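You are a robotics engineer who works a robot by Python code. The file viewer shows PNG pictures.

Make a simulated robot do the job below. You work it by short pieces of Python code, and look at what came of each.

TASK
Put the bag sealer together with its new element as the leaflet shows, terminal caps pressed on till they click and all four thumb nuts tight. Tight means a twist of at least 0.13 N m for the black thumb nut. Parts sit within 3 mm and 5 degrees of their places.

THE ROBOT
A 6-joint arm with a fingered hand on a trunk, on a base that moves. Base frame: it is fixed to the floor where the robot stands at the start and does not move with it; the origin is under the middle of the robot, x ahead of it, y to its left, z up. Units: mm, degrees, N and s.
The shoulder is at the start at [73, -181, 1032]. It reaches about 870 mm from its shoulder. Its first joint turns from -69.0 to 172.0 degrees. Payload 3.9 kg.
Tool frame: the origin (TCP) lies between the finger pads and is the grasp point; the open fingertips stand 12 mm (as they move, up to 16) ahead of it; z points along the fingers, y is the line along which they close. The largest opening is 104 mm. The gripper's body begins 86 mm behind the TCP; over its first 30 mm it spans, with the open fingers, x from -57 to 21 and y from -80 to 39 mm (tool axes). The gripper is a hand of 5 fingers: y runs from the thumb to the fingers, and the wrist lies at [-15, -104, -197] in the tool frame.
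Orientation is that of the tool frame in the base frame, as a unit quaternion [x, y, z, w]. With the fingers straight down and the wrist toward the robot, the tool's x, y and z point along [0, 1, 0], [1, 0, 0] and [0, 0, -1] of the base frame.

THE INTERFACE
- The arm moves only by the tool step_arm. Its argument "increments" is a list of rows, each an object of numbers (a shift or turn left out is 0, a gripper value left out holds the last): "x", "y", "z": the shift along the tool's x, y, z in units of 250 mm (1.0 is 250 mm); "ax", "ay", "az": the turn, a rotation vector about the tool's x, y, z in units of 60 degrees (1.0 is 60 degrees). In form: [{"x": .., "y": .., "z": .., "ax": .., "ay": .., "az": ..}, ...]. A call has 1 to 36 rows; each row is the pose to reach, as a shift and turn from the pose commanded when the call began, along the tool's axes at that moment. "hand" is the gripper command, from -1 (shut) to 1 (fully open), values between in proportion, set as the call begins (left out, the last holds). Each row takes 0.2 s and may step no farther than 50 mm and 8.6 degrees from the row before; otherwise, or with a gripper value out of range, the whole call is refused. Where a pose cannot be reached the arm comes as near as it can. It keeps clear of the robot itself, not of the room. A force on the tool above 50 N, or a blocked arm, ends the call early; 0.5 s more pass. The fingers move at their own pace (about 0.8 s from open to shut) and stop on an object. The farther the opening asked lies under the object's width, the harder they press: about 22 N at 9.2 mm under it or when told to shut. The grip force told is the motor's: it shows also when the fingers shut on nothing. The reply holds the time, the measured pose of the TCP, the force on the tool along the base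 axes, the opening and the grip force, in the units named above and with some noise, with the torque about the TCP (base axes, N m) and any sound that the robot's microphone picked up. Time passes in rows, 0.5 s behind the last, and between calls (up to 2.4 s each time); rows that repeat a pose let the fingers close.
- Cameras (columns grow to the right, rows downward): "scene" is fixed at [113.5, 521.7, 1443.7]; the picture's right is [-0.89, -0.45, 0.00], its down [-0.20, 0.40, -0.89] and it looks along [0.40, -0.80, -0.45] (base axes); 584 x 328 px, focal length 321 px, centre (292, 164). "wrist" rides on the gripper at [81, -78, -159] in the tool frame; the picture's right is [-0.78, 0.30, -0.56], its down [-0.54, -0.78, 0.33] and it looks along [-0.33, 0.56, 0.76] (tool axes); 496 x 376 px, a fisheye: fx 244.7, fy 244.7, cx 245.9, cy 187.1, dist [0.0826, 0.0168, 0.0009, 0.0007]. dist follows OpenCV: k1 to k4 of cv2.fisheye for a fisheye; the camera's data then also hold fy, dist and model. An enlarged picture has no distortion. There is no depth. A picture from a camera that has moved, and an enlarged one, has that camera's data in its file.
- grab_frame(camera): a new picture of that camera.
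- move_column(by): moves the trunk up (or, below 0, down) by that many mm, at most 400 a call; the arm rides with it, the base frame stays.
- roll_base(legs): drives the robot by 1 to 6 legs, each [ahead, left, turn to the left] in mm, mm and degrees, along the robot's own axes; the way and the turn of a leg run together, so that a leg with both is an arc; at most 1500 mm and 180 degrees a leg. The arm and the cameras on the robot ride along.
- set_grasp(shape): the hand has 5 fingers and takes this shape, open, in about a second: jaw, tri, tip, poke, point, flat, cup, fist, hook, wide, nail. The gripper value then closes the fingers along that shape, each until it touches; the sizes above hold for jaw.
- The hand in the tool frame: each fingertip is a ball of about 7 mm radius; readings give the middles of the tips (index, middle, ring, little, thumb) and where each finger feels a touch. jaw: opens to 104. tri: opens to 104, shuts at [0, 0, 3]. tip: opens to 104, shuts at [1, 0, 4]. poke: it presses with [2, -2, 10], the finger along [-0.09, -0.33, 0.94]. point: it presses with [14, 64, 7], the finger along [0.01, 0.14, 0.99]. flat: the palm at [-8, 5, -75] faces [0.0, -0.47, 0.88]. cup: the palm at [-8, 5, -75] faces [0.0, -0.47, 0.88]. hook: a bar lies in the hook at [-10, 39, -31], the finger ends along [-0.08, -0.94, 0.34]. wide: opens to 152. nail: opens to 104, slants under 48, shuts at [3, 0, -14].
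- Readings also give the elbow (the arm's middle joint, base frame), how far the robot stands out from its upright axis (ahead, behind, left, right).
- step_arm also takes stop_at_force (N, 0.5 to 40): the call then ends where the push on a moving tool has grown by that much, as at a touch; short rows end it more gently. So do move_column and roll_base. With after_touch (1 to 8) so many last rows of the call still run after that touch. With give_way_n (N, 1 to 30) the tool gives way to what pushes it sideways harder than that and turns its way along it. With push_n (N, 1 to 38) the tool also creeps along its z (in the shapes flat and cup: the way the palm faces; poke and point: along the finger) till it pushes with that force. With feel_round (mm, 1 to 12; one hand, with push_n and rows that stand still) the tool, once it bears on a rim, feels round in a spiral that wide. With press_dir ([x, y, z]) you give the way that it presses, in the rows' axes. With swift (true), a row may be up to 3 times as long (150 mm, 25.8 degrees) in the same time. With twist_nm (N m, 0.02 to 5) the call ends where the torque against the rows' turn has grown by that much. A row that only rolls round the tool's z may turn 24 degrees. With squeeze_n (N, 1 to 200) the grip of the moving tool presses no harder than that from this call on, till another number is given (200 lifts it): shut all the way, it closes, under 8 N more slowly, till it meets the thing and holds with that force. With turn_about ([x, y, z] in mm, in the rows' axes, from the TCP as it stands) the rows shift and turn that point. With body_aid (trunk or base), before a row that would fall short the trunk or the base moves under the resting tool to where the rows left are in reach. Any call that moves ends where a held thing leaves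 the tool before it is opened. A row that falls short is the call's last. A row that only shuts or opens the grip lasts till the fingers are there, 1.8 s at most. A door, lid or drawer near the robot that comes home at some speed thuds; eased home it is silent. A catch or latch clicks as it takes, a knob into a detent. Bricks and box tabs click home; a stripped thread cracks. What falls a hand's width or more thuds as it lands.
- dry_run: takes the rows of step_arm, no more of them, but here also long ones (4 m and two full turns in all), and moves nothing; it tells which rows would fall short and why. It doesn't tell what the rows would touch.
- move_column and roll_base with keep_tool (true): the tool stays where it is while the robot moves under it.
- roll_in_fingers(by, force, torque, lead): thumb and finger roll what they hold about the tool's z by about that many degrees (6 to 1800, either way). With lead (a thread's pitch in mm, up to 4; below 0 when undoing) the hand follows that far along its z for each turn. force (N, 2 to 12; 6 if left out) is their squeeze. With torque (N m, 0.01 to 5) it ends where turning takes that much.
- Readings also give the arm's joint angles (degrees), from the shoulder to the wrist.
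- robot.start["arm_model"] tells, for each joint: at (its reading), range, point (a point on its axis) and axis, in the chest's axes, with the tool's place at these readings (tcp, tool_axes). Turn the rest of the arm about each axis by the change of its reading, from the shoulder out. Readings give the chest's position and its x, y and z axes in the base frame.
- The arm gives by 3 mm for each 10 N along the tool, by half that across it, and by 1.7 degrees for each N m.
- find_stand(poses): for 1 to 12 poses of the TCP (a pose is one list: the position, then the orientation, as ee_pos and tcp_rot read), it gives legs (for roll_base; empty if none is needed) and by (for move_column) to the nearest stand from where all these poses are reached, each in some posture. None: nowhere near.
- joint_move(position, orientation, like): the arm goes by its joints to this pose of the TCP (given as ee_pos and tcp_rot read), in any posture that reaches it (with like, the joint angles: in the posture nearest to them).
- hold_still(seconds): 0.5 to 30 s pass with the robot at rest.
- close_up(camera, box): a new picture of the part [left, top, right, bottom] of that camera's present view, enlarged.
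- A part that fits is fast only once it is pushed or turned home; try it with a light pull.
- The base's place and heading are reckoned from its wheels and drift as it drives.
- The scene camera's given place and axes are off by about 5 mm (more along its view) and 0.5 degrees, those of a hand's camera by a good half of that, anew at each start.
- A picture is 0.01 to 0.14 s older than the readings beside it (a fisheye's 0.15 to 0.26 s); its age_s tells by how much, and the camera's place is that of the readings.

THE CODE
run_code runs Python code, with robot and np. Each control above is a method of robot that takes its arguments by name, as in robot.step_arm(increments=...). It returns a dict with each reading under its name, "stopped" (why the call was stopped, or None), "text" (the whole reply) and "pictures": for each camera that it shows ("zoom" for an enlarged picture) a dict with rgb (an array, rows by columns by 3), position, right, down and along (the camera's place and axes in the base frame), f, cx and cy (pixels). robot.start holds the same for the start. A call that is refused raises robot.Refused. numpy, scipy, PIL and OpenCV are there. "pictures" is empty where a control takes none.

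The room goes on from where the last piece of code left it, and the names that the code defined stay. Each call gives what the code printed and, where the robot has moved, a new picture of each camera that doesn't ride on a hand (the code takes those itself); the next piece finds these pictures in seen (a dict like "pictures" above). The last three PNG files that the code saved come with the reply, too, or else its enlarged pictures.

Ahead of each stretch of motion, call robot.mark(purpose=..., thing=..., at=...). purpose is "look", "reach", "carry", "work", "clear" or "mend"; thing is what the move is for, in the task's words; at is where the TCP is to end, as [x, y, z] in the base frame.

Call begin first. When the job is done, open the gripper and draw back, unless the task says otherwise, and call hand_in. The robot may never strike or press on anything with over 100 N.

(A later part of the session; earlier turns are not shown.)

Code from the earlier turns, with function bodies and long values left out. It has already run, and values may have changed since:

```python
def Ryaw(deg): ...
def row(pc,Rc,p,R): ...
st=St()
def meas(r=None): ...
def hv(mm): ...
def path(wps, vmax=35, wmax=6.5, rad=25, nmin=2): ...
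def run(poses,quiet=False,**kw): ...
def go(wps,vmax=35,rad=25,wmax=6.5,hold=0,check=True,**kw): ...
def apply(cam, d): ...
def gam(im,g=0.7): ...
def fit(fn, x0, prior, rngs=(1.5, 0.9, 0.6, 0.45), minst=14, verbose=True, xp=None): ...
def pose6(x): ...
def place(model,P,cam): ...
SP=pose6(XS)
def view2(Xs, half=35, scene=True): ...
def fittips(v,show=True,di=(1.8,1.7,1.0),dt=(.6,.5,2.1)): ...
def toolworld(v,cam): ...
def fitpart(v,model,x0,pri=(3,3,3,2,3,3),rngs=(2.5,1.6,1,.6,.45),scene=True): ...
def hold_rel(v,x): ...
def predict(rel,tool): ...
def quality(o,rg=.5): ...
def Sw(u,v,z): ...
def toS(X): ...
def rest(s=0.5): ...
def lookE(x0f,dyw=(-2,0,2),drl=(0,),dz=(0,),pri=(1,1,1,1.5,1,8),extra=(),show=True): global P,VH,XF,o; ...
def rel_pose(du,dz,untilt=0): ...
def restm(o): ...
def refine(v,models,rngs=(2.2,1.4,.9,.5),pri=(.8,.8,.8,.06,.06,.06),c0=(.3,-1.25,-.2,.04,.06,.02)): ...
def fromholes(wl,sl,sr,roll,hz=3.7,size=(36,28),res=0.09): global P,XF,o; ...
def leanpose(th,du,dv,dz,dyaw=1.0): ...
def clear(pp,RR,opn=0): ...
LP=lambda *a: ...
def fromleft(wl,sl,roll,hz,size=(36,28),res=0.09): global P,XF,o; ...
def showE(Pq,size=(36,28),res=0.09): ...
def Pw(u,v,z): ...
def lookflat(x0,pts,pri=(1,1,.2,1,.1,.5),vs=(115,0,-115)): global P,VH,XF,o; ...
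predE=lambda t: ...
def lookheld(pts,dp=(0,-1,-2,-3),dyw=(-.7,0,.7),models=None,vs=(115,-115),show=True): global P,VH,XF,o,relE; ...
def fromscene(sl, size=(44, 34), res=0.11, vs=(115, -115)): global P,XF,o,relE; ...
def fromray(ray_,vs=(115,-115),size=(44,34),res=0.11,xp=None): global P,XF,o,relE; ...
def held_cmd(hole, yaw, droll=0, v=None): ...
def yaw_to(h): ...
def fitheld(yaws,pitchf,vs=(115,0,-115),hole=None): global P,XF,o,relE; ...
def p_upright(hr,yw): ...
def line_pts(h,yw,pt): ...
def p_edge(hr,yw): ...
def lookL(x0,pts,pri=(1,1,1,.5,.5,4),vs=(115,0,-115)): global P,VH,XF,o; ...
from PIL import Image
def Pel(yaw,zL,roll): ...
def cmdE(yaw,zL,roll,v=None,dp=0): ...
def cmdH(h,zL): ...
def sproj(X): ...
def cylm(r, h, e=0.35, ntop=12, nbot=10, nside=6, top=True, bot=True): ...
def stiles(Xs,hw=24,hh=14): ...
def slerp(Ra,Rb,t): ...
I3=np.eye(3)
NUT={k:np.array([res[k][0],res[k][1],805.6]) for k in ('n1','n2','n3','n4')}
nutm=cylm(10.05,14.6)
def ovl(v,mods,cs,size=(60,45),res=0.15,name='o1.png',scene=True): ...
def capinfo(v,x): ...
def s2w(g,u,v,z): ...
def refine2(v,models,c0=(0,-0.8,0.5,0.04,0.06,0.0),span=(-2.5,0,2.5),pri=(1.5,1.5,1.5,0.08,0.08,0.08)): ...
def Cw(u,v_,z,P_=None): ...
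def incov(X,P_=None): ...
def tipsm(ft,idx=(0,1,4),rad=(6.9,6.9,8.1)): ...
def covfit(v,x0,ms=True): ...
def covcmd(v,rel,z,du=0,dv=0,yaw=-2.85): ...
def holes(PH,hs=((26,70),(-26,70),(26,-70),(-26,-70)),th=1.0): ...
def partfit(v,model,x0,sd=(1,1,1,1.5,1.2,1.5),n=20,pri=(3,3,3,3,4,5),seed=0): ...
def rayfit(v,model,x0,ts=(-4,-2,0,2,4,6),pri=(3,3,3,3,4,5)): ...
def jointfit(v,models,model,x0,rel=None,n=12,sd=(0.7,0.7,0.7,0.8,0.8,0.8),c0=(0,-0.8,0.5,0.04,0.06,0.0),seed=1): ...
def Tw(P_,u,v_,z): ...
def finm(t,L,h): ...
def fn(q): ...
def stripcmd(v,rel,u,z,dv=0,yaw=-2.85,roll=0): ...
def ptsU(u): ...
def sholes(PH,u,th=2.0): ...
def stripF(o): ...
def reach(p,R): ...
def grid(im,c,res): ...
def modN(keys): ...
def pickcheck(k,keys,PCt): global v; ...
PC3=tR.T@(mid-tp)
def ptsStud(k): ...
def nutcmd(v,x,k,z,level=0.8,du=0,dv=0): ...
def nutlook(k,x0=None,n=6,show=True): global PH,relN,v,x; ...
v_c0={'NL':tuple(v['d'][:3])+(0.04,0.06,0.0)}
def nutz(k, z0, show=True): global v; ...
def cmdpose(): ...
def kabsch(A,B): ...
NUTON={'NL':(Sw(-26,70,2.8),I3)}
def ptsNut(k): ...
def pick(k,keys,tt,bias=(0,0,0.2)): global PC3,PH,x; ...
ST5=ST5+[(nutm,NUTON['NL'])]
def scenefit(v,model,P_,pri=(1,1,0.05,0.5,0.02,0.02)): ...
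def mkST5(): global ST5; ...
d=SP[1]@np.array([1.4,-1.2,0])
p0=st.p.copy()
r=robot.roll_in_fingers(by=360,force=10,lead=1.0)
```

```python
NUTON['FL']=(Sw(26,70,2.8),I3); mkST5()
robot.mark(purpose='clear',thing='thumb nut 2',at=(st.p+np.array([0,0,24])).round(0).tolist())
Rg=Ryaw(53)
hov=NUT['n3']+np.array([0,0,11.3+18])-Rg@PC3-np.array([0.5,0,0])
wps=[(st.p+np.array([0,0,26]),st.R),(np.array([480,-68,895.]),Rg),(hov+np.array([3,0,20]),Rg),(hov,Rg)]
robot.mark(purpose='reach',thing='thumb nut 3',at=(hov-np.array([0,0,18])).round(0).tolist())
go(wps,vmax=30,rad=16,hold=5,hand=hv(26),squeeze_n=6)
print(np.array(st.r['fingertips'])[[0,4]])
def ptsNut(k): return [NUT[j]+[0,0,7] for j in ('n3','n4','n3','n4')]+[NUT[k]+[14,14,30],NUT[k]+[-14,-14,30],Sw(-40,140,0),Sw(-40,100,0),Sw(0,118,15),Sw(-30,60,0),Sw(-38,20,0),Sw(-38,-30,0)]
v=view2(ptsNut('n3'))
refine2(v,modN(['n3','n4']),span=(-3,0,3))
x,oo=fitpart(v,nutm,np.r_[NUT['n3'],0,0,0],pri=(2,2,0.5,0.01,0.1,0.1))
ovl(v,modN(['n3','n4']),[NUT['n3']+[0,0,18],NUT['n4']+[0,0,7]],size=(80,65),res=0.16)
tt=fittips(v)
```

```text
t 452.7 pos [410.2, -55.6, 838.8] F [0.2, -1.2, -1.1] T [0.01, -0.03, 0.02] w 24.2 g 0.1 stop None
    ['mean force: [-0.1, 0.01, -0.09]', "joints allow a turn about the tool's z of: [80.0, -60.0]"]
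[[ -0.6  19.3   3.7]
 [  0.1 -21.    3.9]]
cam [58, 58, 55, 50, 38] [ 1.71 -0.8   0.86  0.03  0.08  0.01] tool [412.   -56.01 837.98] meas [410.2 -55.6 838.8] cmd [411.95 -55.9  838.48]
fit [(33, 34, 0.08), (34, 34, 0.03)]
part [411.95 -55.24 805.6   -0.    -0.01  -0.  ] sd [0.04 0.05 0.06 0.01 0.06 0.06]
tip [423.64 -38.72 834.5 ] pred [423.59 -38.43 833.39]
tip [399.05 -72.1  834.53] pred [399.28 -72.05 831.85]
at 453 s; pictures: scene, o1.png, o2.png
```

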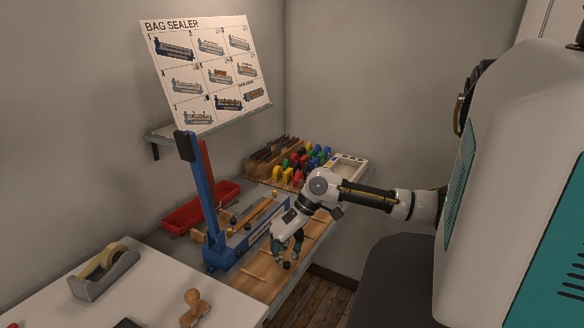

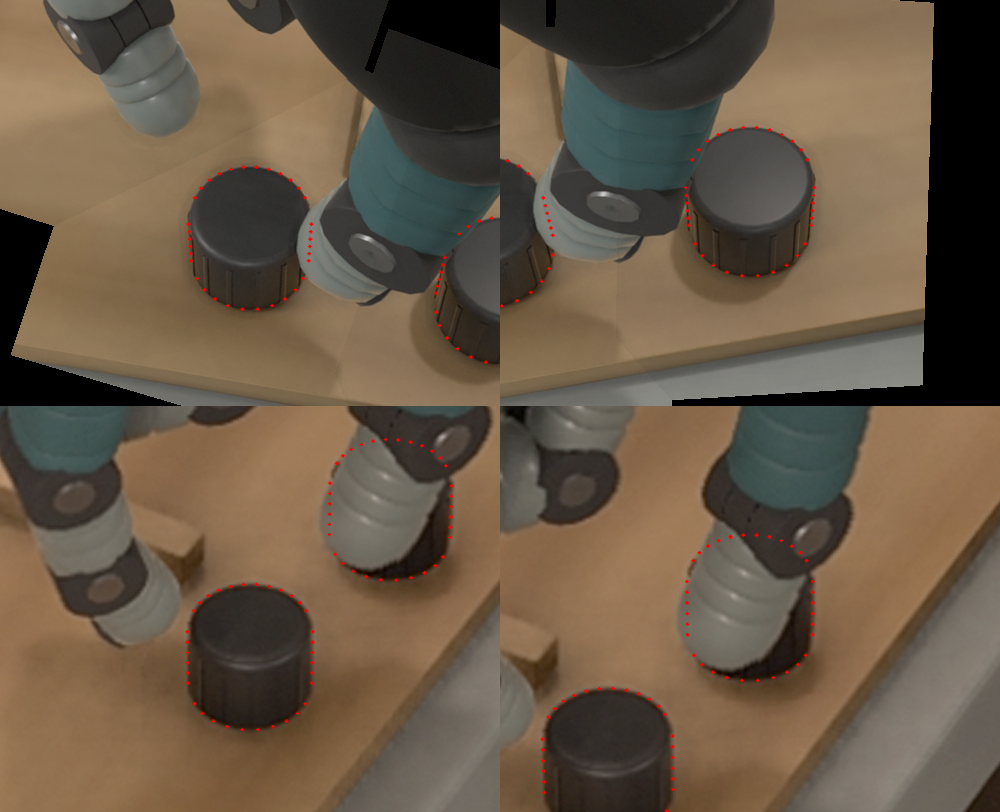

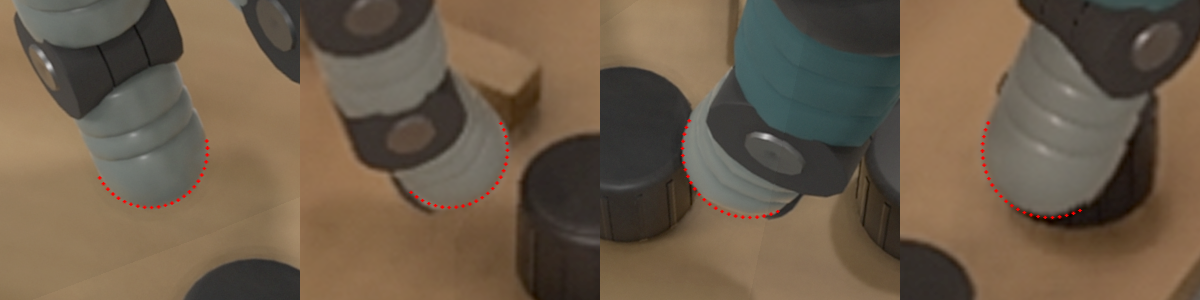

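```python
ok,e=pick('n3',['n3','n4'],tt,bias=(-0.7,0,0.3))
if not ok:
    run([(st.p+e*0.9,st.R)]*2,quiet=True)
    run([(st.p,st.R)]*7,hand=-1,squeeze_n=6)
v=view2(ptsNut('n3')); refine2(v,modN(['n3','n4']),span=(-3,0,3))
x,oo=fitpart(v,nutm,np.r_[NUT['n3'],0,0,0],pri=(1.5,1.5,1,0.01,3,3)); capinfo(v,x)
ovl(v,[(nutm,pose6(x))],[NUT['n3']+[0,0,10]],size=(60,45),res=0.11)
```

```text
pinch centre in tool [0.91 0.07 3.46]
t 454.5 pos [410.3, -55.1, 821.1] F [-0.6, -0.6, -0.3] T [-0.01, 0.02, 0.0] w 24.2 g 0.0 stop None
    ['mean force: [-0.26, 0.28, -0.47]', "joints allow a turn about the tool's z of: [80.0, -70.0]"]
cam [82, 82, 81, 69, 66] [1.79 0.94 0.18 0.13 0.04 0.  ] tool [413.51 -56.95 820.96] meas [410.3 -55.1 821.1] cmd [411.86 -55.71 821.07]
mid [412.86 -56.34 817.5 ] err world [-0.9   1.12 -0.7 ] err tool [1.39 0.36 0.7 ]
ok False
t 457.0 pos [411.5, -55.5, 821.2] F [0.4, -0.4, -1.0] T [0.04, 0.02, -0.03] w 14.4 g 5.9 stop None
    ['mean force: [0.26, -0.06, 0.0]', 'touch: [[0.1, 10.8, 2.6], -, -, -, [1.8, -8.6, 1.5]]', "joints allow a turn about the tool's z of: [80.0, -70.0]"]
cam [70, 65, 58, 57, 54] [ 2.34 -0.49  1.13  0.05 -0.11  0.01] tool [411.95 -55.37 821.07] meas [411.5 -55.5 821.2] cmd [411.05 -54.7  820.43]
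fit [(26, 34, 0.08), (31, 34, 0.06)]
part [412.85 -53.64 807.1    0.    -0.14  -0.3 ] sd [0.1  0.1  0.08 0.01 0.8  0.97]
part in tool [ 0.38  1.84 13.98] axis [ 0.    0.01 -1.  ] | sealer [-172.71  100.15  -47.76] axis world [-0.01  0.    1.  ]
at 457 s; pictures: scene, o1.png
```

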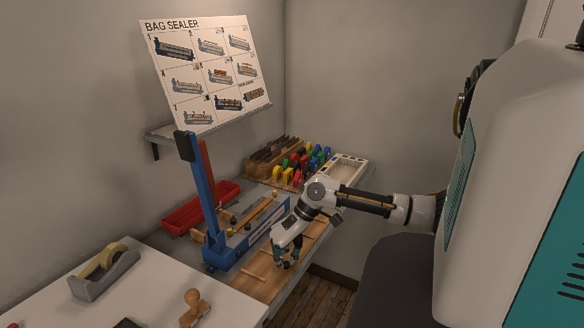

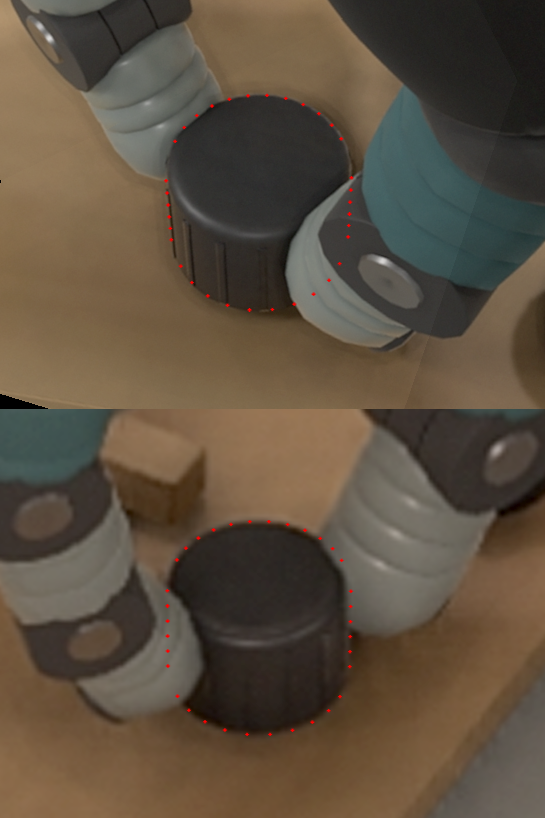

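```python
nutT=np.array([0.6,1.6,13.6]); relN=(nutT,np.array([[0,1,0],[1,0,0],[0,0,-1.]]))
Rg=Ryaw(53)
hov=Sw(-26,-70,15.5)-Rg@nutT-np.array([0.3,-0.3,0.5])
wps=[(st.p+np.array([2,-3,45]),st.R),(np.array([490,-165,903.]),Rg),(hov+np.array([-3,3,16]),Rg),(hov,Rg)]
robot.mark(purpose='carry',thing='thumb nut 3',at=(hov-np.array([0,0,10])).round(0).tolist())
go(wps,vmax=28,rad=16,hold=6)
v_c0['NR']=(1.5,0.0,1.0,0.04,0.06,0)
e=nutlook('NR')
```

```text
t 461.5 pos [552.8, -233.8, 885.4] F [0.4, 0.9, -0.1] T [-0.03, -0.01, 0.0] w 15.1 g 5.8 stop None
    ['mean force: [-0.11, 0.06, -0.14]', 'touch: [[0.5, 9.3, 3.2], -, -, -, [1.2, -9.8, 2.2]]', "joints allow a turn about the tool's z of: [180.0, 0.0]"]
cam [429, 427, 427, 421, 416] [ 1.64 -2.78  2.29 -0.37  0.37 -0.14] tool [ 553.15 -233.66  884.23] meas [ 552.8 -233.8  885.4] cmd [ 549.82 -232.19  884.2 ]
q [46, 46, 45, 45, 45, 45] x [ 552.89 -232.62  871.82   53.25   -0.88   -0.69] in tool [ 0.99  0.65 12.4 ] rot [-0.57 -0.13  0.  ]
nut bottom rel. stud [ 2.37 -1.65 16.21] tilt [-0.8 -0.1] TCP rel. stud [ 2.74 -2.68 28.62] tool tilt [-0.4  0.3]
at 462 s; pictures: scene, o1.png
```

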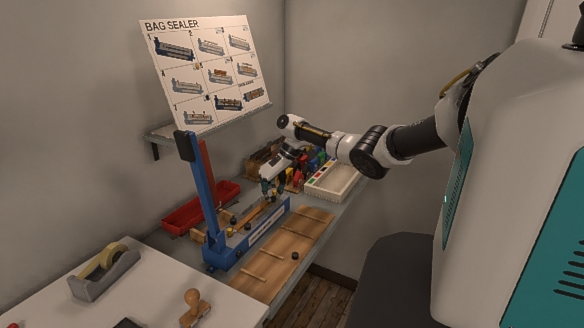

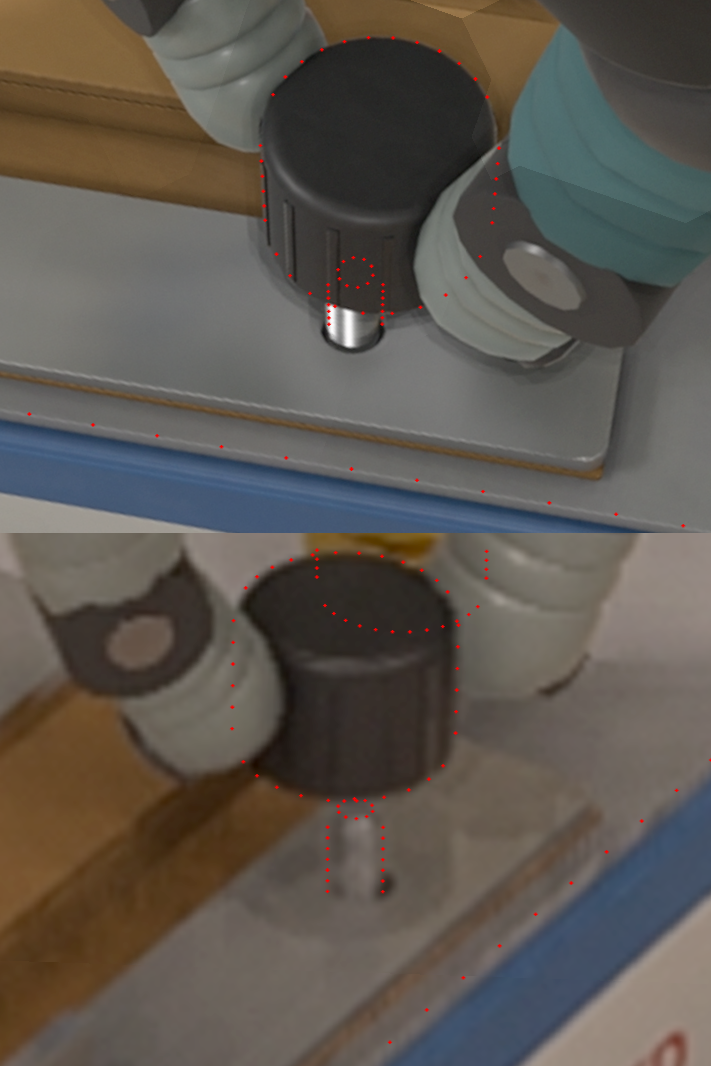

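```python
d=SP[1]@np.array([-1.9,1.5,0]); p0=st.p.copy()
r=run([(p0+d*min(1,k/2)+np.array([0,0,-k]),st.R) for k in (1,2,3,4.2,5.5,7,8.5,10,11,12,12)],stop_at_force=2.5)
rest(0.5)
e=nutlook('NR')
```

```text
t 464.2 pos [548.0, -231.7, 873.7] F [1.0, -1.0, 1.3] T [-0.05, 0.01, 0.02] w 15.1 g 6.8 stop stopped in row 11: the force on the tool changed by as much as was asked; the commanded pose now lies on the row's line, as far along as the tool got
    ['touch: [[0.6, 9.9, 3.1], -, -, -, [1.0, -8.7, 3.2]]', "joints allow a turn about the tool's z of: [180.0, 0.0]", "stopped in row 11: the force on the tool changed by as much as was asked; the commanded pose now lies on the row's line, as far along as the tool got"]
t 464.7 pos [548.0, -231.7, 873.7] F [1.0, -1.1, 1.5] T [-0.01, 0.0, 0.03] w 15.1 g 5.7 stop None
    ['mean force: [0.32, -0.55, 1.28]', 'touch: [[1.5, 9.4, 3.4], -, -, -, [0.7, -9.3, 3.6]]']
cam [370, 337, 313, 311, 302] [ 0.86 -1.92  0.9  -0.41  0.2  -0.18] tool [ 549.74 -231.57  874.2 ] meas [ 548.  -231.7  873.7] cmd [ 548.  -231.7  873.7]
q [45, 45, 45, 45, 45, 45] x [ 550.33 -230.4   861.67   53.27    0.04   -0.53] in tool [ 0.35  1.3  12.53] rot [-0.57  0.63 -0.  ]
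nut bottom rel. stud [-0.34  0.43  6.08] tilt [ 0.  -0.5] TCP rel. stud [-0.81 -0.76 18.61] tool tilt [-0.2  0.3]
at 465 s; pictures: scene, o1.png
```

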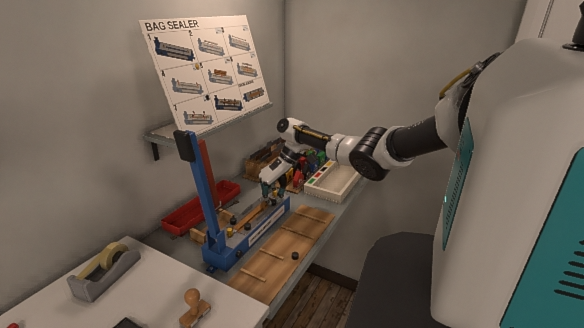

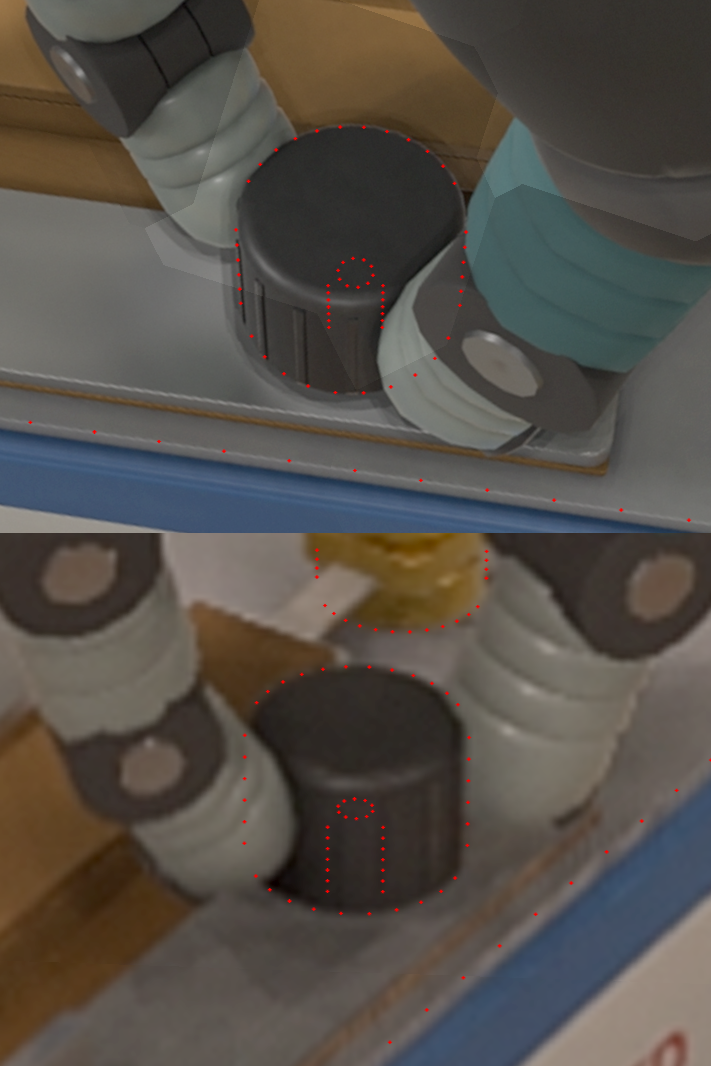

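```python
robot.mark(purpose='work',thing='thumb nut 3',at=Sw(-26,-70,17).round(0).tolist())
run([(st.p+SP[1]@np.array([0.6,0,0]),st.R)],quiet=True)
r=robot.roll_in_fingers(by=1260,force=9,lead=0.7); st.r=r
print(r['text'][:330], r['text'][-200:])
st.p=st.p+st.R[:,2]*0.7*r['fingers rolled']/360
xn=nutz('NR',2.9)
```

```text
time_s: 534.1
ee_pos: [527.4, -237.1, 867.6]
tcp_rot: [0.974, -0.226, -0.004, -0.002]
wrist_force: [-9.1, -1.4, 3.6]
mean force: [-5.13, -1.42, 1.67]
torque: [0.05, 0.04, 0.15]
width: 26.8
gripper_force: 0.2
shape: tip
fingertips: [[-0.2, 21.2, 4.4], [-9.1, -4.0, -46.8], [-24.4, -7.1, -55.0], [-35.6, -7.7, -62.0], [-1.3, -21.0,  4.4, 1336.8]
chest axes: [[0.9982, 0.06, -0.001], [-0.06, 0.9982, 0.0028], [0.0011, -0.0027, 1.0]]
fingers rolled: 1228.0
strokes: 26
stopped: it turns too hard, or the strokes slip, at about 0.12 N m
cam [261, 218, 186, 173, 172] [ 2.58 -0.33 -2.39 -0.26 -0.6  -0.  ] tool [ 528.   -235.91  868.68] meas [ 527.4 -237.1  867.6] cmd [ 548.61 -231.73  871.32]
[41, 40, 40] nut bottom rel. stud [-0.02  0.04  3.01] tilt [-0.6 -0.2] TCP rel. stud [-22.34  -6.18  13.18] tool tilt [ 0.3 -0.7]
at 534 s; pictures: scene, o1.png
```

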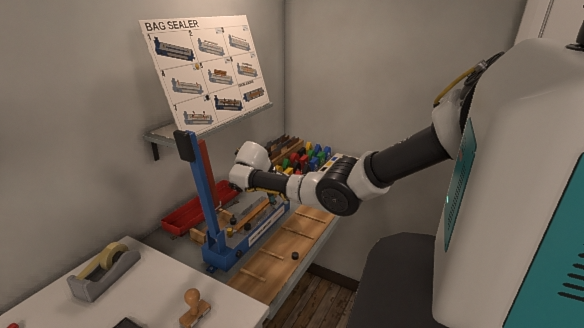

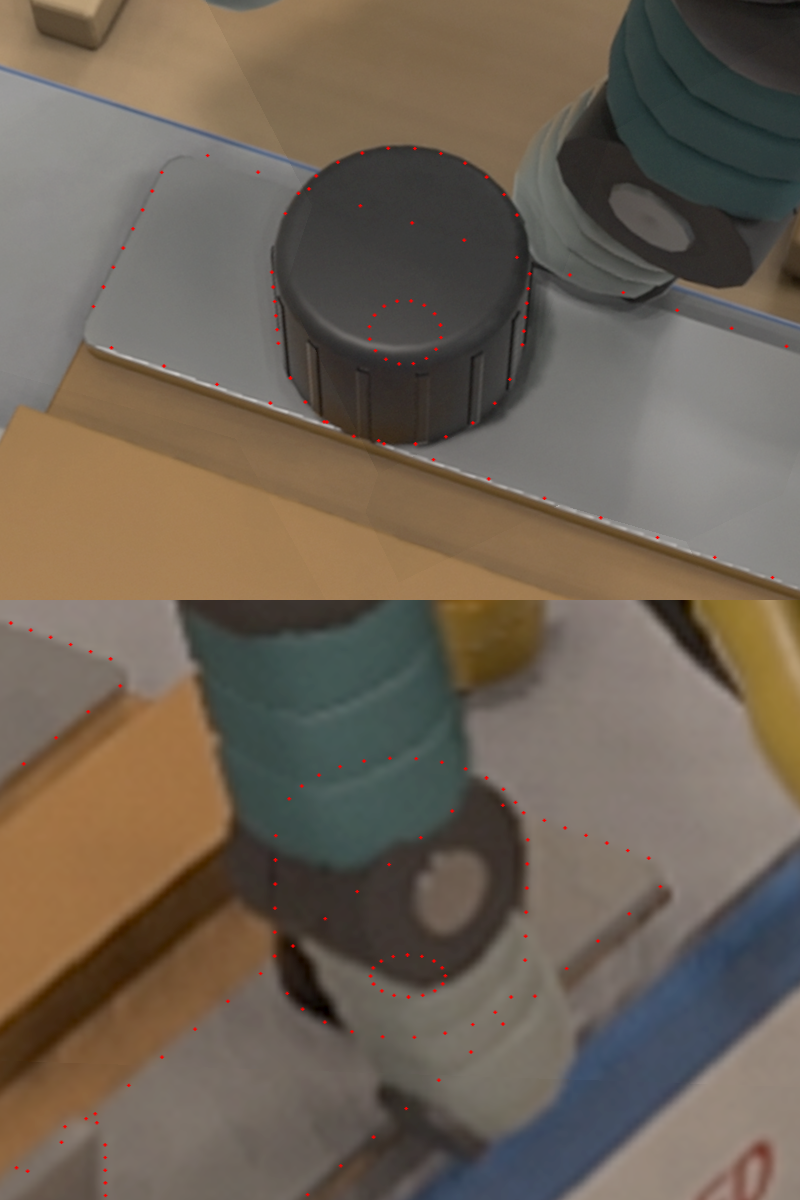

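```python
print(r['text'])
ft=np.array(r['fingertips']); pc,Rc=kabsch(ft,cmdpose()); pm,Rm=meas(r)
print(pc,toS(pc),np.degrees(np.arctan2(Rc[1,1],Rc[0,1])),Rc[:,2],pm,np.degrees(np.arctan2(Rm[1,1],Rm[0,1])))
print([toS(pm+Rm@f).round(0) for f in ft])
z=robot.close_up(camera='scene',box=[205,125,335,255])['pictures']['zoom']
Image.fromarray(gam(z['rgb'])).resize((1168,656),Image.LANCZOS).save('a.png')
w=robot.grab_frame(camera='wrist')['pictures']['wrist']
Image.fromarray(gam(w['rgb'])).resize((992,752),Image.LANCZOS).save('b.png')
```

```text
time_s: 534.1
ee_pos: [527.4, -237.1, 867.6]
tcp_rot: [0.974, -0.226, -0.004, -0.002]
wrist_force: [-9.1, -1.4, 3.6]
mean force: [-5.13, -1.42, 1.67]
torque: [0.05, 0.04, 0.15]
width: 26.8
gripper_force: 0.2
shape: tip
fingertips: [[-0.2, 21.2, 4.4], [-9.1, -4.0, -46.8], [-24.4, -7.1, -55.0], [-35.6, -7.7, -62.0], [-1.3, -21.0, 3.0]]
touch: [-, -, -, -, [2.3, -25.8, 10.0]]
joint angles: [38.8, 14.6, 0.0, 41.6, -23.3, -94.5, 109.6]
elbow: [271.0, -38.6, 1106.2]
trunk travel left (down, up): [-439.0, 18.0]
robot x, y, heading: [19.5, 208.7, 3.4]
stands out: [568.0, 298.0, 284.0, 523.0]
chest position: [-8.0, 204.4, 1336.8]
chest axes: [[0.9982, 0.06, -0.001], [-0.06, 0.9982, 0.0028], [0.0011, -0.0027, 1.0]]
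fingers rolled: 1228.0
strokes: 26
stopped: it turns too hard, or the strokes slip, at about 0.12 N m
[ 530.79 -237.36  866.1 ] [-45.49 -77.48  10.6 ] -116.29302256828869 [-0.  0. -1.] [ 527.4 -237.1  867.6] -116.12719508384535
[array([-57., -97.,   8.]), array([-55., -70.,  59.]), array([-68., -62.,  67.]), array([-78., -57.,  75.]), array([-42., -58.,   9.])]
at 534 s; pictures: scene, a.png, b.png
```

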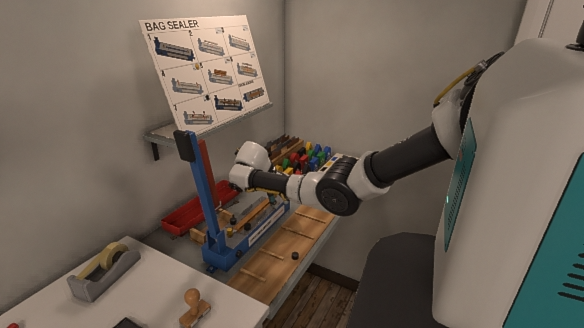

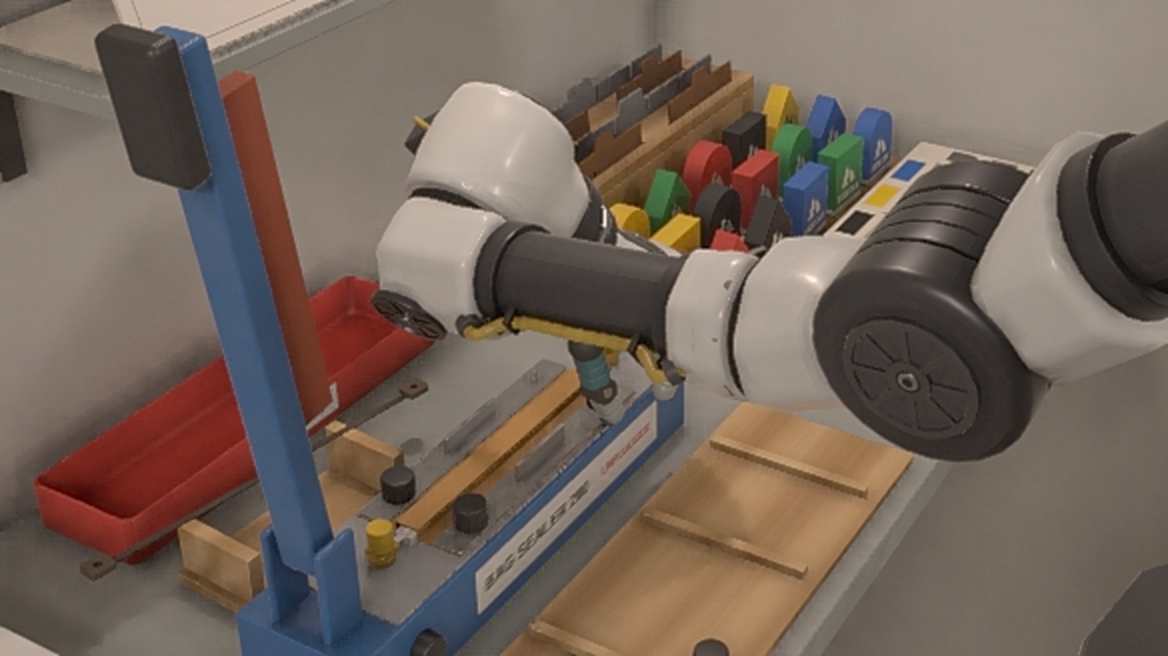

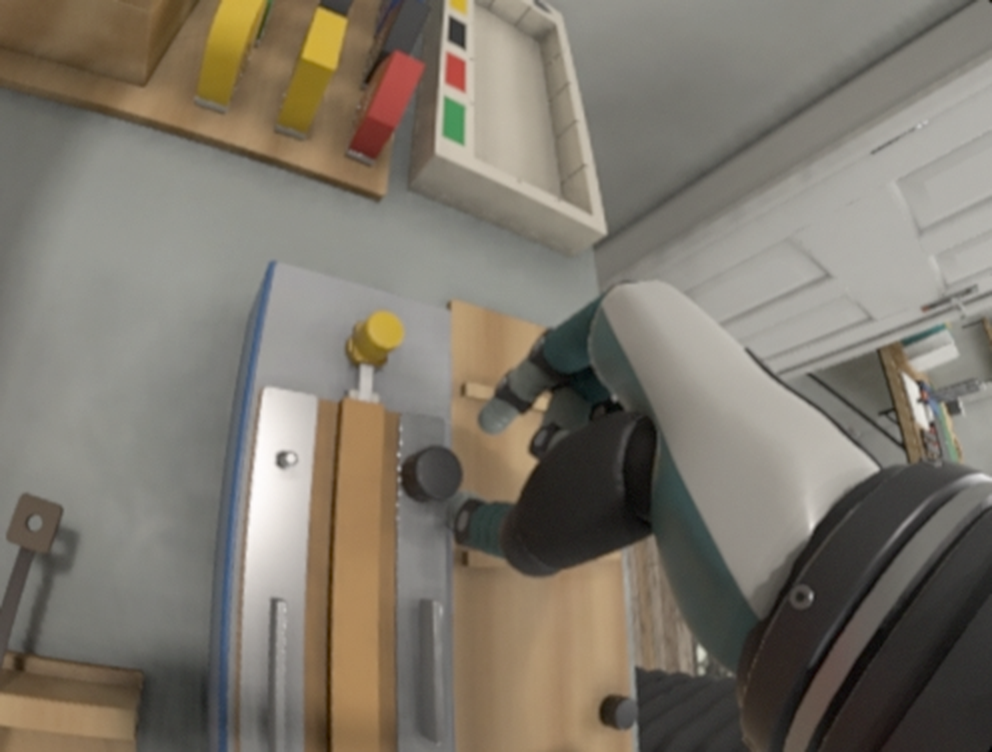

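```python
st.p,st.R=pc.copy(),Rc.copy()
NUTON['NR']=(Sw(-26,-70,2.8),I3); mkST5()
Rg=Ryaw(-40)
hov=NUT['n4']+np.array([0,0,11.3+18])-Rg@PC3-np.array([0.5,0,0])
wps=[(pm+np.array([-2,0,2]),Rm),(pm+np.array([-5,1,20]),Ryaw(-112)),(np.array([465,-165,885.]),Ryaw(-72)),(hov+np.array([3,-3,20]),Rg),(hov,Rg)]
d=robot.dry_run(increments=[row(st.p,st.R,p,R) for p,R in path(wps,vmax=28,rad=10,wmax=7.5)]+[row(st.p,st.R,hov-np.array([0,0,19]),Rg)]); print(d['text'])
```

```text
every row is in reach
fingertips at the last pose, as now bent (base frame): [[422.0, -111.0, 816.0], [397.0, -102.0, 867.0], [385.0, -112.0, 875.0], [377.0, -120.0, 882.0], [389.0, -85.0, 817.0]]
at 534 s; pictures: scene
```

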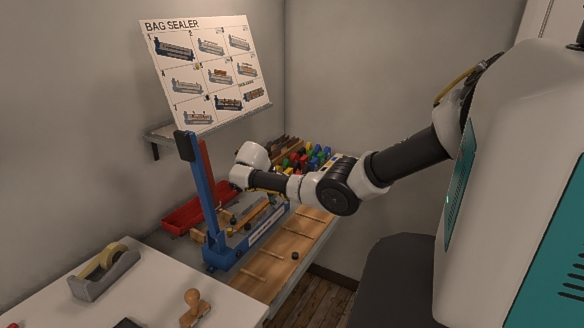

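```python
robot.mark(purpose='reach',thing='thumb nut 4',at=(hov-np.array([0,0,18])).round(0).tolist())
go(wps,vmax=28,rad=10,wmax=7.5,hold=5,hand=hv(26),squeeze_n=6)
print(np.array(st.r['fingertips'])[[0,4]])
def ptsNut(k): return [NUT[j]+[0,0,7] for j in ('n4','n4','n4','n4')]+[NUT[k]+[14,-14,30],NUT[k]+[-14,14,30],Sw(-40,140,0),Sw(-40,100,0),Sw(0,118,15),Sw(-30,60,0),Sw(-38,20,0),Sw(-38,-30,0),Sw(-26,70,10)]
def modN(keys): return [(nutm,(NUT[k],I3)) for k in keys]+ST5
v=view2(ptsNut('n4'))
refine2(v,modN(['n4']),span=(-3,0,3))
tp,tR=v['tool']; print('mid',tp+tR@PC3,NUT['n4'])
ft=np.array(st.r['fingertips'])
ovl(v,modN(['n4'])+[(tipsm(ft,(0,4),(6.9,8.1)),v['tool'])],[NUT['n4']+[0,0,18],Sw(-26,80,8)],size=(80,65),res=0.16)
```

```text
t 538.8 pos [406.5, -97.6, 838.9] F [0.1, 1.2, 0.1] T [0.02, 0.03, -0.02] w 26.8 g 0.1 stop None
    ['mean force: [0.08, 0.07, -0.05]', "joints allow a turn about the tool's z of: [20.0, -160.0]"]
[[  1.5  20.2   4.2]
 [  0.3 -20.9   3.3]]
cam [424, 346, 333, 318, 282] [-1.7   1.1  -1.    0.06 -0.04 -0.04] tool [406.05 -96.81 838.74] meas [406.5 -97.6 838.9] cmd [406.24 -97.47 838.48]
mid [406.75 -96.34 835.16] [407.44 -97.02 805.6 ]
at 539 s; pictures: scene, o1.png
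```

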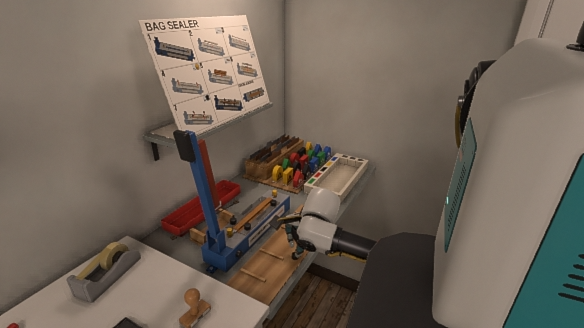

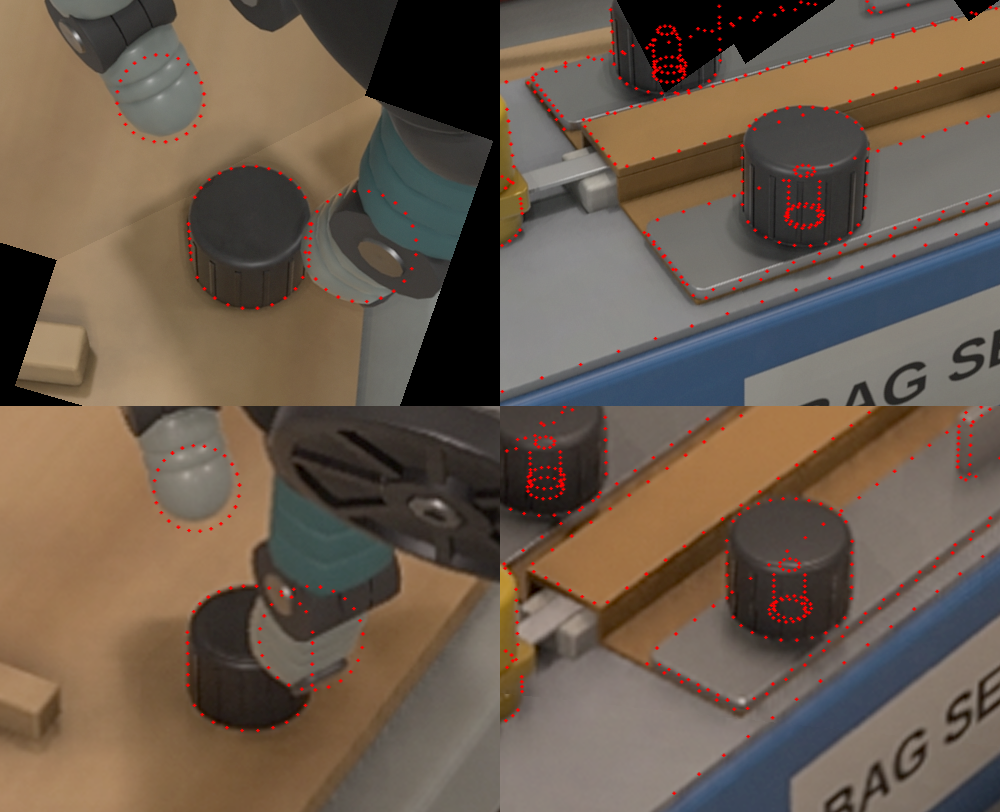

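```python
mid=tp+tR@PC3
ok,e=pick('n4',['n4'],[mid,mid],bias=(-0.4,0.2,0.1))
if not ok:
    run([(st.p+e*0.9,st.R)]*2,quiet=True)
    run([(st.p,st.R)]*7,hand=-1,squeeze_n=6)
v=view2(ptsNut('n4')); refine2(v,ST5,span=(-3,0,3))
x,oo=fitpart(v,nutm,np.r_[NUT['n4'],0,0,0],pri=(1.5,1.5,1,0.01,3,3)); capinfo(v,x)
ovl(v,[(nutm,pose6(x))],[NUT['n4']+[0,0,10]],size=(60,45),res=0.11)
```

```text
pinch centre in tool [0.8  0.25 3.58]
t 540.5 pos [406.3, -98.0, 821.3] F [0.8, -0.1, 0.2] T [0.01, 0.01, 0.02] w 26.8 g 0.1 stop None
    ['mean force: [0.05, -0.11, -0.02]', "joints allow a turn about the tool's z of: [20.0, -160.0]"]
cam [467, 466, 413, 383, 342] [-0.39 -0.92 -0.71 -0.07 -0.09  0.03] tool [407.32 -97.41 820.65] meas [406.3 -98.  821.3] cmd [406.53 -97.95 820.22]
mid [408.01 -96.95 817.07] err world [-0.57 -0.07 -0.27] err tool [-0.42 -0.39  0.27]
ok True
t 542.5 pos [406.6, -97.8, 821.6] F [-0.1, 0.3, -0.3] T [-0.02, 0.0, 0.0] w 17.9 g 6.2 stop None
    ['mean force: [0.12, 0.24, -0.15]', 'touch: [[-0.4, 9.1, 3.1], -, -, -, [1.1, -9.9, 1.9]]', "joints allow a turn about the tool's z of: [20.0, -160.0]"]
[[  0.3  14.8   5.2]
 [ -0.3 -16.1   2. ]]
cam [422, 380, 366, 310, 306] [-1.51 -0.34 -0.65  0.   -0.04  0.09] tool [406.8  -97.32 820.47] meas [406.6 -97.8 821.6] cmd [406.13 -98.   820.03]
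fit [(27, 34, 0.04), (21, 34, 0.12)]
part [407.26 -97.05 807.56  -0.    -0.02  -0.52] sd [0.11 0.19 0.19 0.01 1.   0.71]
part in tool [ 0.49  0.25 12.91] axis [-0.01 -0.01 -1.  ] | sealer [-176.12   56.52  -47.29] axis world [-0.01  0.    1.  ]
at 542 s; pictures: scene, o1.png
```

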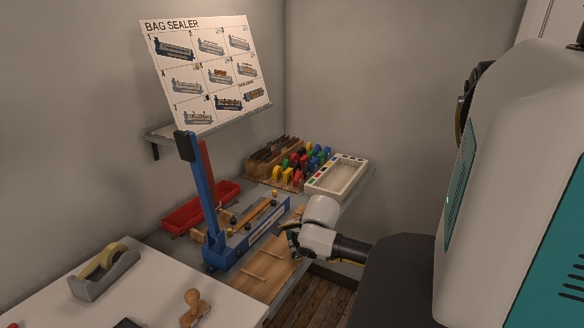

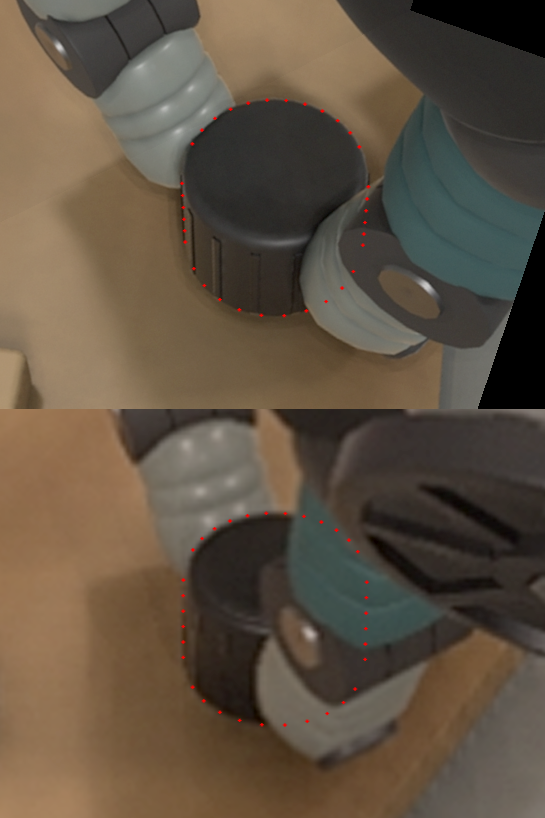

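```python
nutT=np.array([0.5,0.3,12.8]); relN=(nutT,np.array([[0,1,0],[1,0,0],[0,0,-1.]]))
Rg=Ryaw(-72)
hov=Sw(26,-70,15.5)-Rg@nutT-np.array([1.0,0,0.3])
wps=[(st.p+np.array([3,-4,45]),st.R),(np.array([500,-180,903.]),slerp(st.R,Rg,0.8)),(hov+np.array([-4,2,17]),Rg),(hov,Rg)]
robot.mark(purpose='carry',thing='thumb nut 4',at=(hov-np.array([0,0,10])).round(0).tolist())
go(wps,vmax=28,rad=16,hold=6)
v_c0['FR']=(0,0.0,0.0,0.04,0.06,0)
e=nutlook('FR')
```

```text
t 547.1 pos [600.1, -233.9, 882.7] F [0.2, -0.7, -0.5] T [-0.02, -0.02, -0.01] w 18.0 g 5.4 stop None
    ['mean force: [-0.1, -0.08, -0.03]', 'touch: [[0.1, 8.7, 3.0], -, -, -, [1.1, -10.1, 1.3]]', "joints allow a turn about the tool's z of: [20.0, -110.0]"]
cam [253, 244, 242, 221, 215] [-1.28 -1.19 -4.66  0.04  0.05  0.01] tool [ 604.08 -231.79  886.43] meas [ 600.1 -233.9  882.7] cmd [ 600.97 -233.31  883.84]
q [36, 36, 35, 33, 33, 32] x [ 604.13 -233.85  870.36  -71.97    1.99    0.04] in tool [-0.53  1.99 16.07] rot [-0.04  2.22 -0.  ]
nut bottom rel. stud [ 1.6  -0.33 14.51] tilt [-1.6 -0.8] TCP rel. stud [ 1.53  1.72 30.58] tool tilt [ 0.5 -0. ]
at 547 s; pictures: scene, o1.png
```

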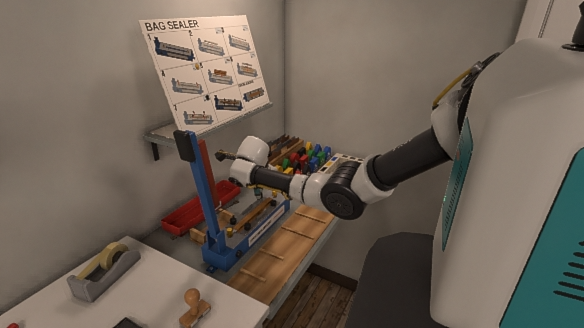

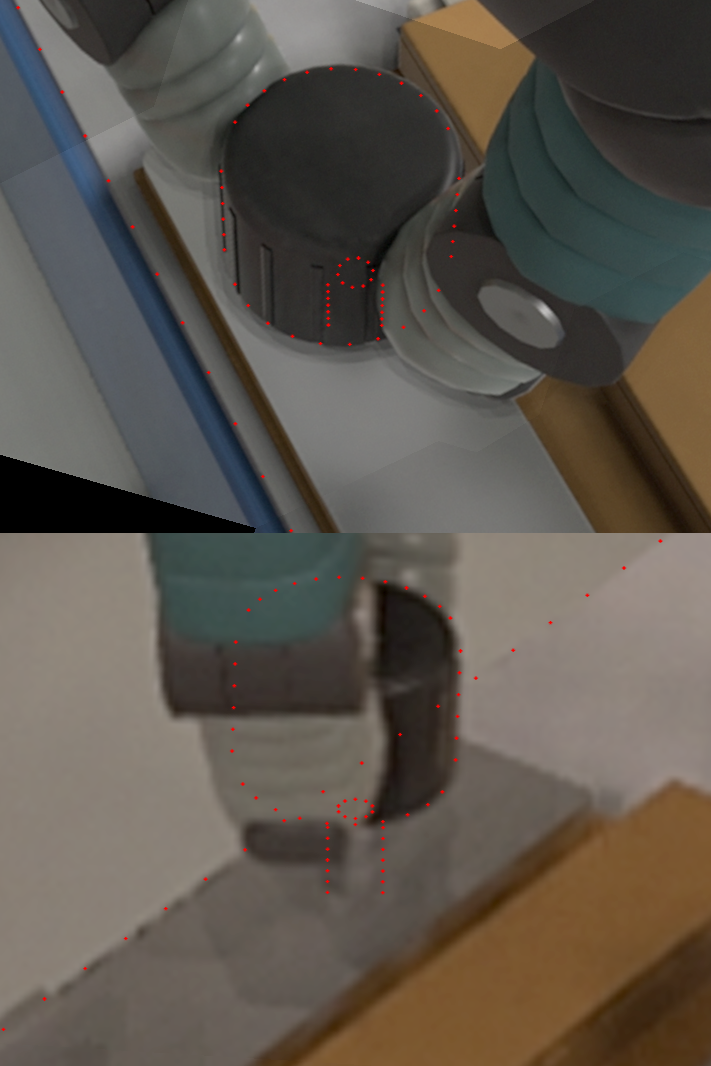

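```python
def refine3(v,models,n=30,sd=2.0,c0=(0,-0.5,0,0.04,0.06,0),seed=0):
    def fn(d):
        cam=apply(v['cam'],d); L=[place(m,P_,cam) for m,P_ in models]
        return [(v['wt'],cam,np.vstack([a for a,b in L]),np.vstack([b for a,b in L]))]
    rng=np.random.default_rng(seed); c0=np.array(c0,float); best=[]
    for k in range(n):
        d=fit(fn,c0+np.r_[rng.normal(size=3)*sd,0,0,0],(1.5,1.5,1.5,0.08,0.08,0.08),rngs=(2.2,1.5,1.0,0.6,0.45),verbose=False,xp=c0)
        best.append((quality(fn(d)),d))
    best.sort(key=lambda t:-t[0]); q,d=best[0]
    v['cam2']=apply(v['cam'],d); v['tool']=toolworld(v,v['cam2']); v['d']=d
    print('cam',[round(b[0]) for b in best[:8]],d.round(2),'tool',v['tool'][0].round(2),'meas',v['tcp'][0],'cmd',v['cmd'][0].round(2))
ptsFR=ptsStud('FR')+[Sw(38,-40,0),Sw(38,0,0),Sw(26,20,8),Sw(0,0,8),Sw(-26,20,8),Sw(26,70,10),Sw(-26,70,10),Sw(38,-110,0),Sw(0,45,8)]
rest(0.5)
v=view2(ptsFR); refine3(v,ST5)
x,PH=partfit(v,nutm,predict(relN,v['tool']),sd=(0.6,0.6,0.8,0,1.5,1.5),n=6,pri=(1.5,1.5,1.5,0.01,3,3))
print((toS(PH[0])-np.array([26,-70,0])).round(2))
ovl(v,[(nutm,PH)]+ST5,[Sw(26,-70,12),Sw(20,-15,8),Sw(15,-125,5)],size=(64,55),res=0.15)
```

```text
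t 547.6 pos [601.8, -233.0, 883.6] F [0.6, -0.5, -0.1] T [-0.02, -0.05, 0.0] w 18.0 g 6.0 stop None
    ['mean force: [-0.18, -0.21, -0.21]', 'touch: [[0.1, 8.0, 3.1], -, -, -, [1.0, -9.7, 1.8]]']
cam [367, 365, 362, 361, 359, 356, 355, 349] [-0.11  1.12 -3.49  0.06  0.12 -0.03] tool [ 602.68 -231.79  885.94] meas [ 601.8 -233.   883.6] cmd [ 600.97 -233.31  883.84]
q [35, 34, 34, 34, 34, 33] x [ 603.32 -232.71  871.66  -71.94    2.43    1.47] in tool [ 0.41  1.08 14.27] rot [ 1.41  2.78 -0.01]
[ 0.74  0.77 15.82]
at 548 s; pictures: scene, o1.png
```

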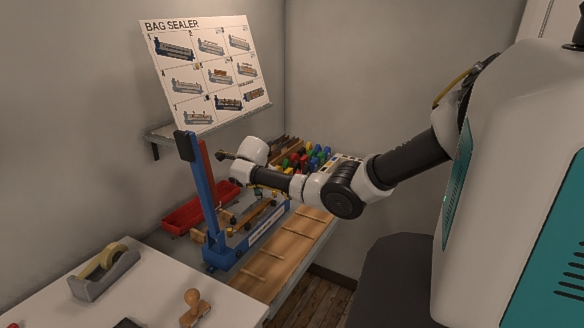

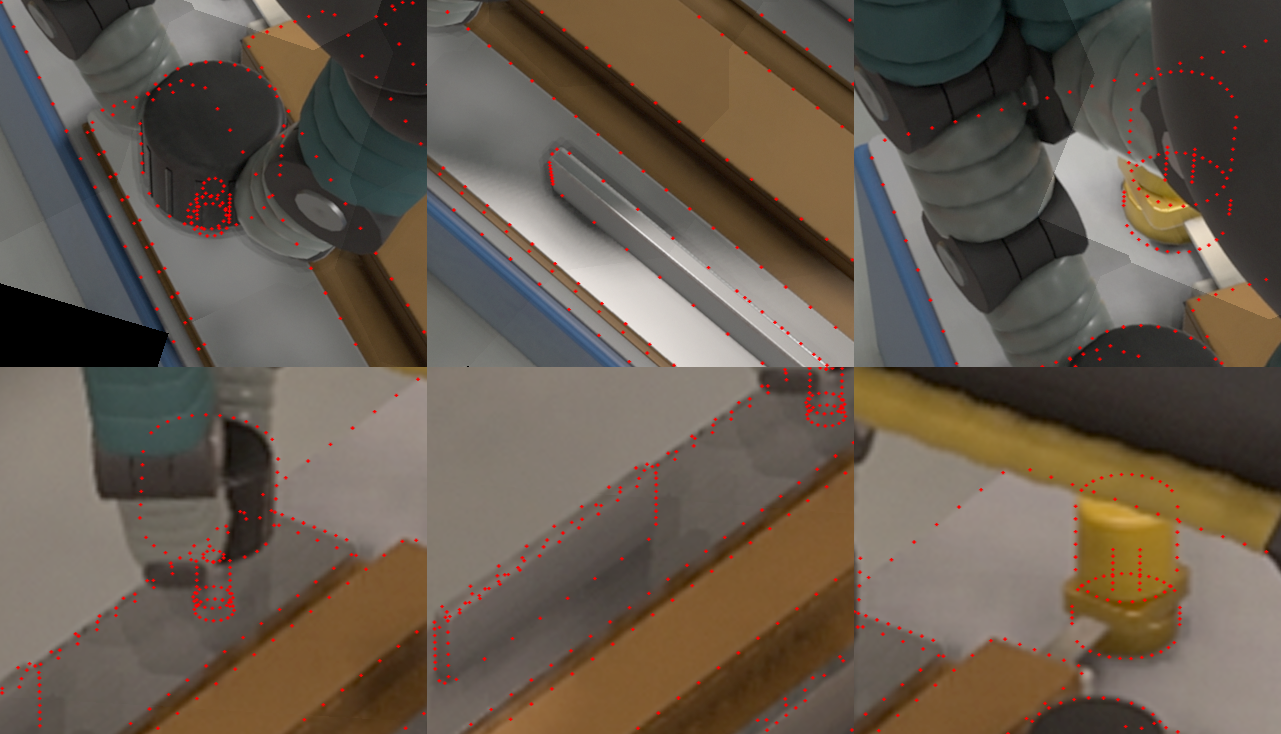

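```python
relN=hold_rel(v,x); v_c0['FR']=tuple(v['d'][:3])+(0.04,0.06,0)
d=SP[1]@np.array([-0.55,-0.55,0]); p0=st.p.copy()
r=run([(p0+d*min(1,k/2)+np.array([0,0,-k]),st.R) for k in (1,2,3,4.2,5.5,7,8.5,10,11,11.5,11.5)],stop_at_force=2.5)
rest(0.5)
v=view2(ptsFR); refine3(v,ST5,n=12,sd=1.5,c0=(0,0.5,-2,0.04,0.06,0))
x,PH=partfit(v,nutm,predict(relN,v['tool']),sd=(0.6,0.6,0.8,0,1.5,1.5),n=6,pri=(1.5,1.5,1.5,0.01,3,3))
print((toS(PH[0])-np.array([26,-70,0])).round(2),'TCP',(toS(v['tool'][0])-np.array([26,-70,0])).round(2))
ovl(v,[(nutm,PH)]+ST5,[Sw(26,-70,12),Sw(15,-125,5)],size=(64,55),res=0.12)
```

```text
t 550.0 pos [600.3, -233.9, 874.6] F [0.4, -1.3, 2.3] T [-0.03, -0.05, -0.03] w 18.4 g 5.8 stop None
    ['touch: [[0.3, 9.7, 3.3], -, -, -, [1.2, -9.3, 1.3]]', "joints allow a turn about the tool's z of: [20.0, -100.0]"]
t 550.5 pos [600.3, -233.8, 874.5] F [0.2, -1.7, 2.1] T [-0.06, -0.02, 0.0] w 18.4 g 5.6 stop None
    ['mean force: [0.2, -1.47, 2.04]', 'touch: [[0.1, 9.5, 3.4], -, -, -, [1.6, -8.0, 0.9]]']
cam [344, 344, 344, 344, 307, 295, 295, 295] [ 1.28 -1.48 -2.07 -0.21  0.13 -0.06] tool [ 602.1  -232.09  874.74] meas [ 600.3 -233.8  874.5] cmd [ 600.39 -233.83  872.34]
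code24:6: RuntimeWarning: invalid value encountered in arccos
  c=np.array(c,float);d=o[:2]-c[:2];D=np.linalg.norm(d);a=np.arctan2(d[1],d[0]);b=np.arccos(r/D)
q [37, 37, 37, 37, 34, 33] x [ 602.78 -233.53  861.63  -71.99    0.82    1.19] in tool [ 0.26  1.64 13.1 ] rot [ 0.92  1.06 -0.04]
[ 0.2  -0.08  5.79] TCP [-0.49  1.32 18.9 ]
at 550 s; pictures: scene, o1.png
```

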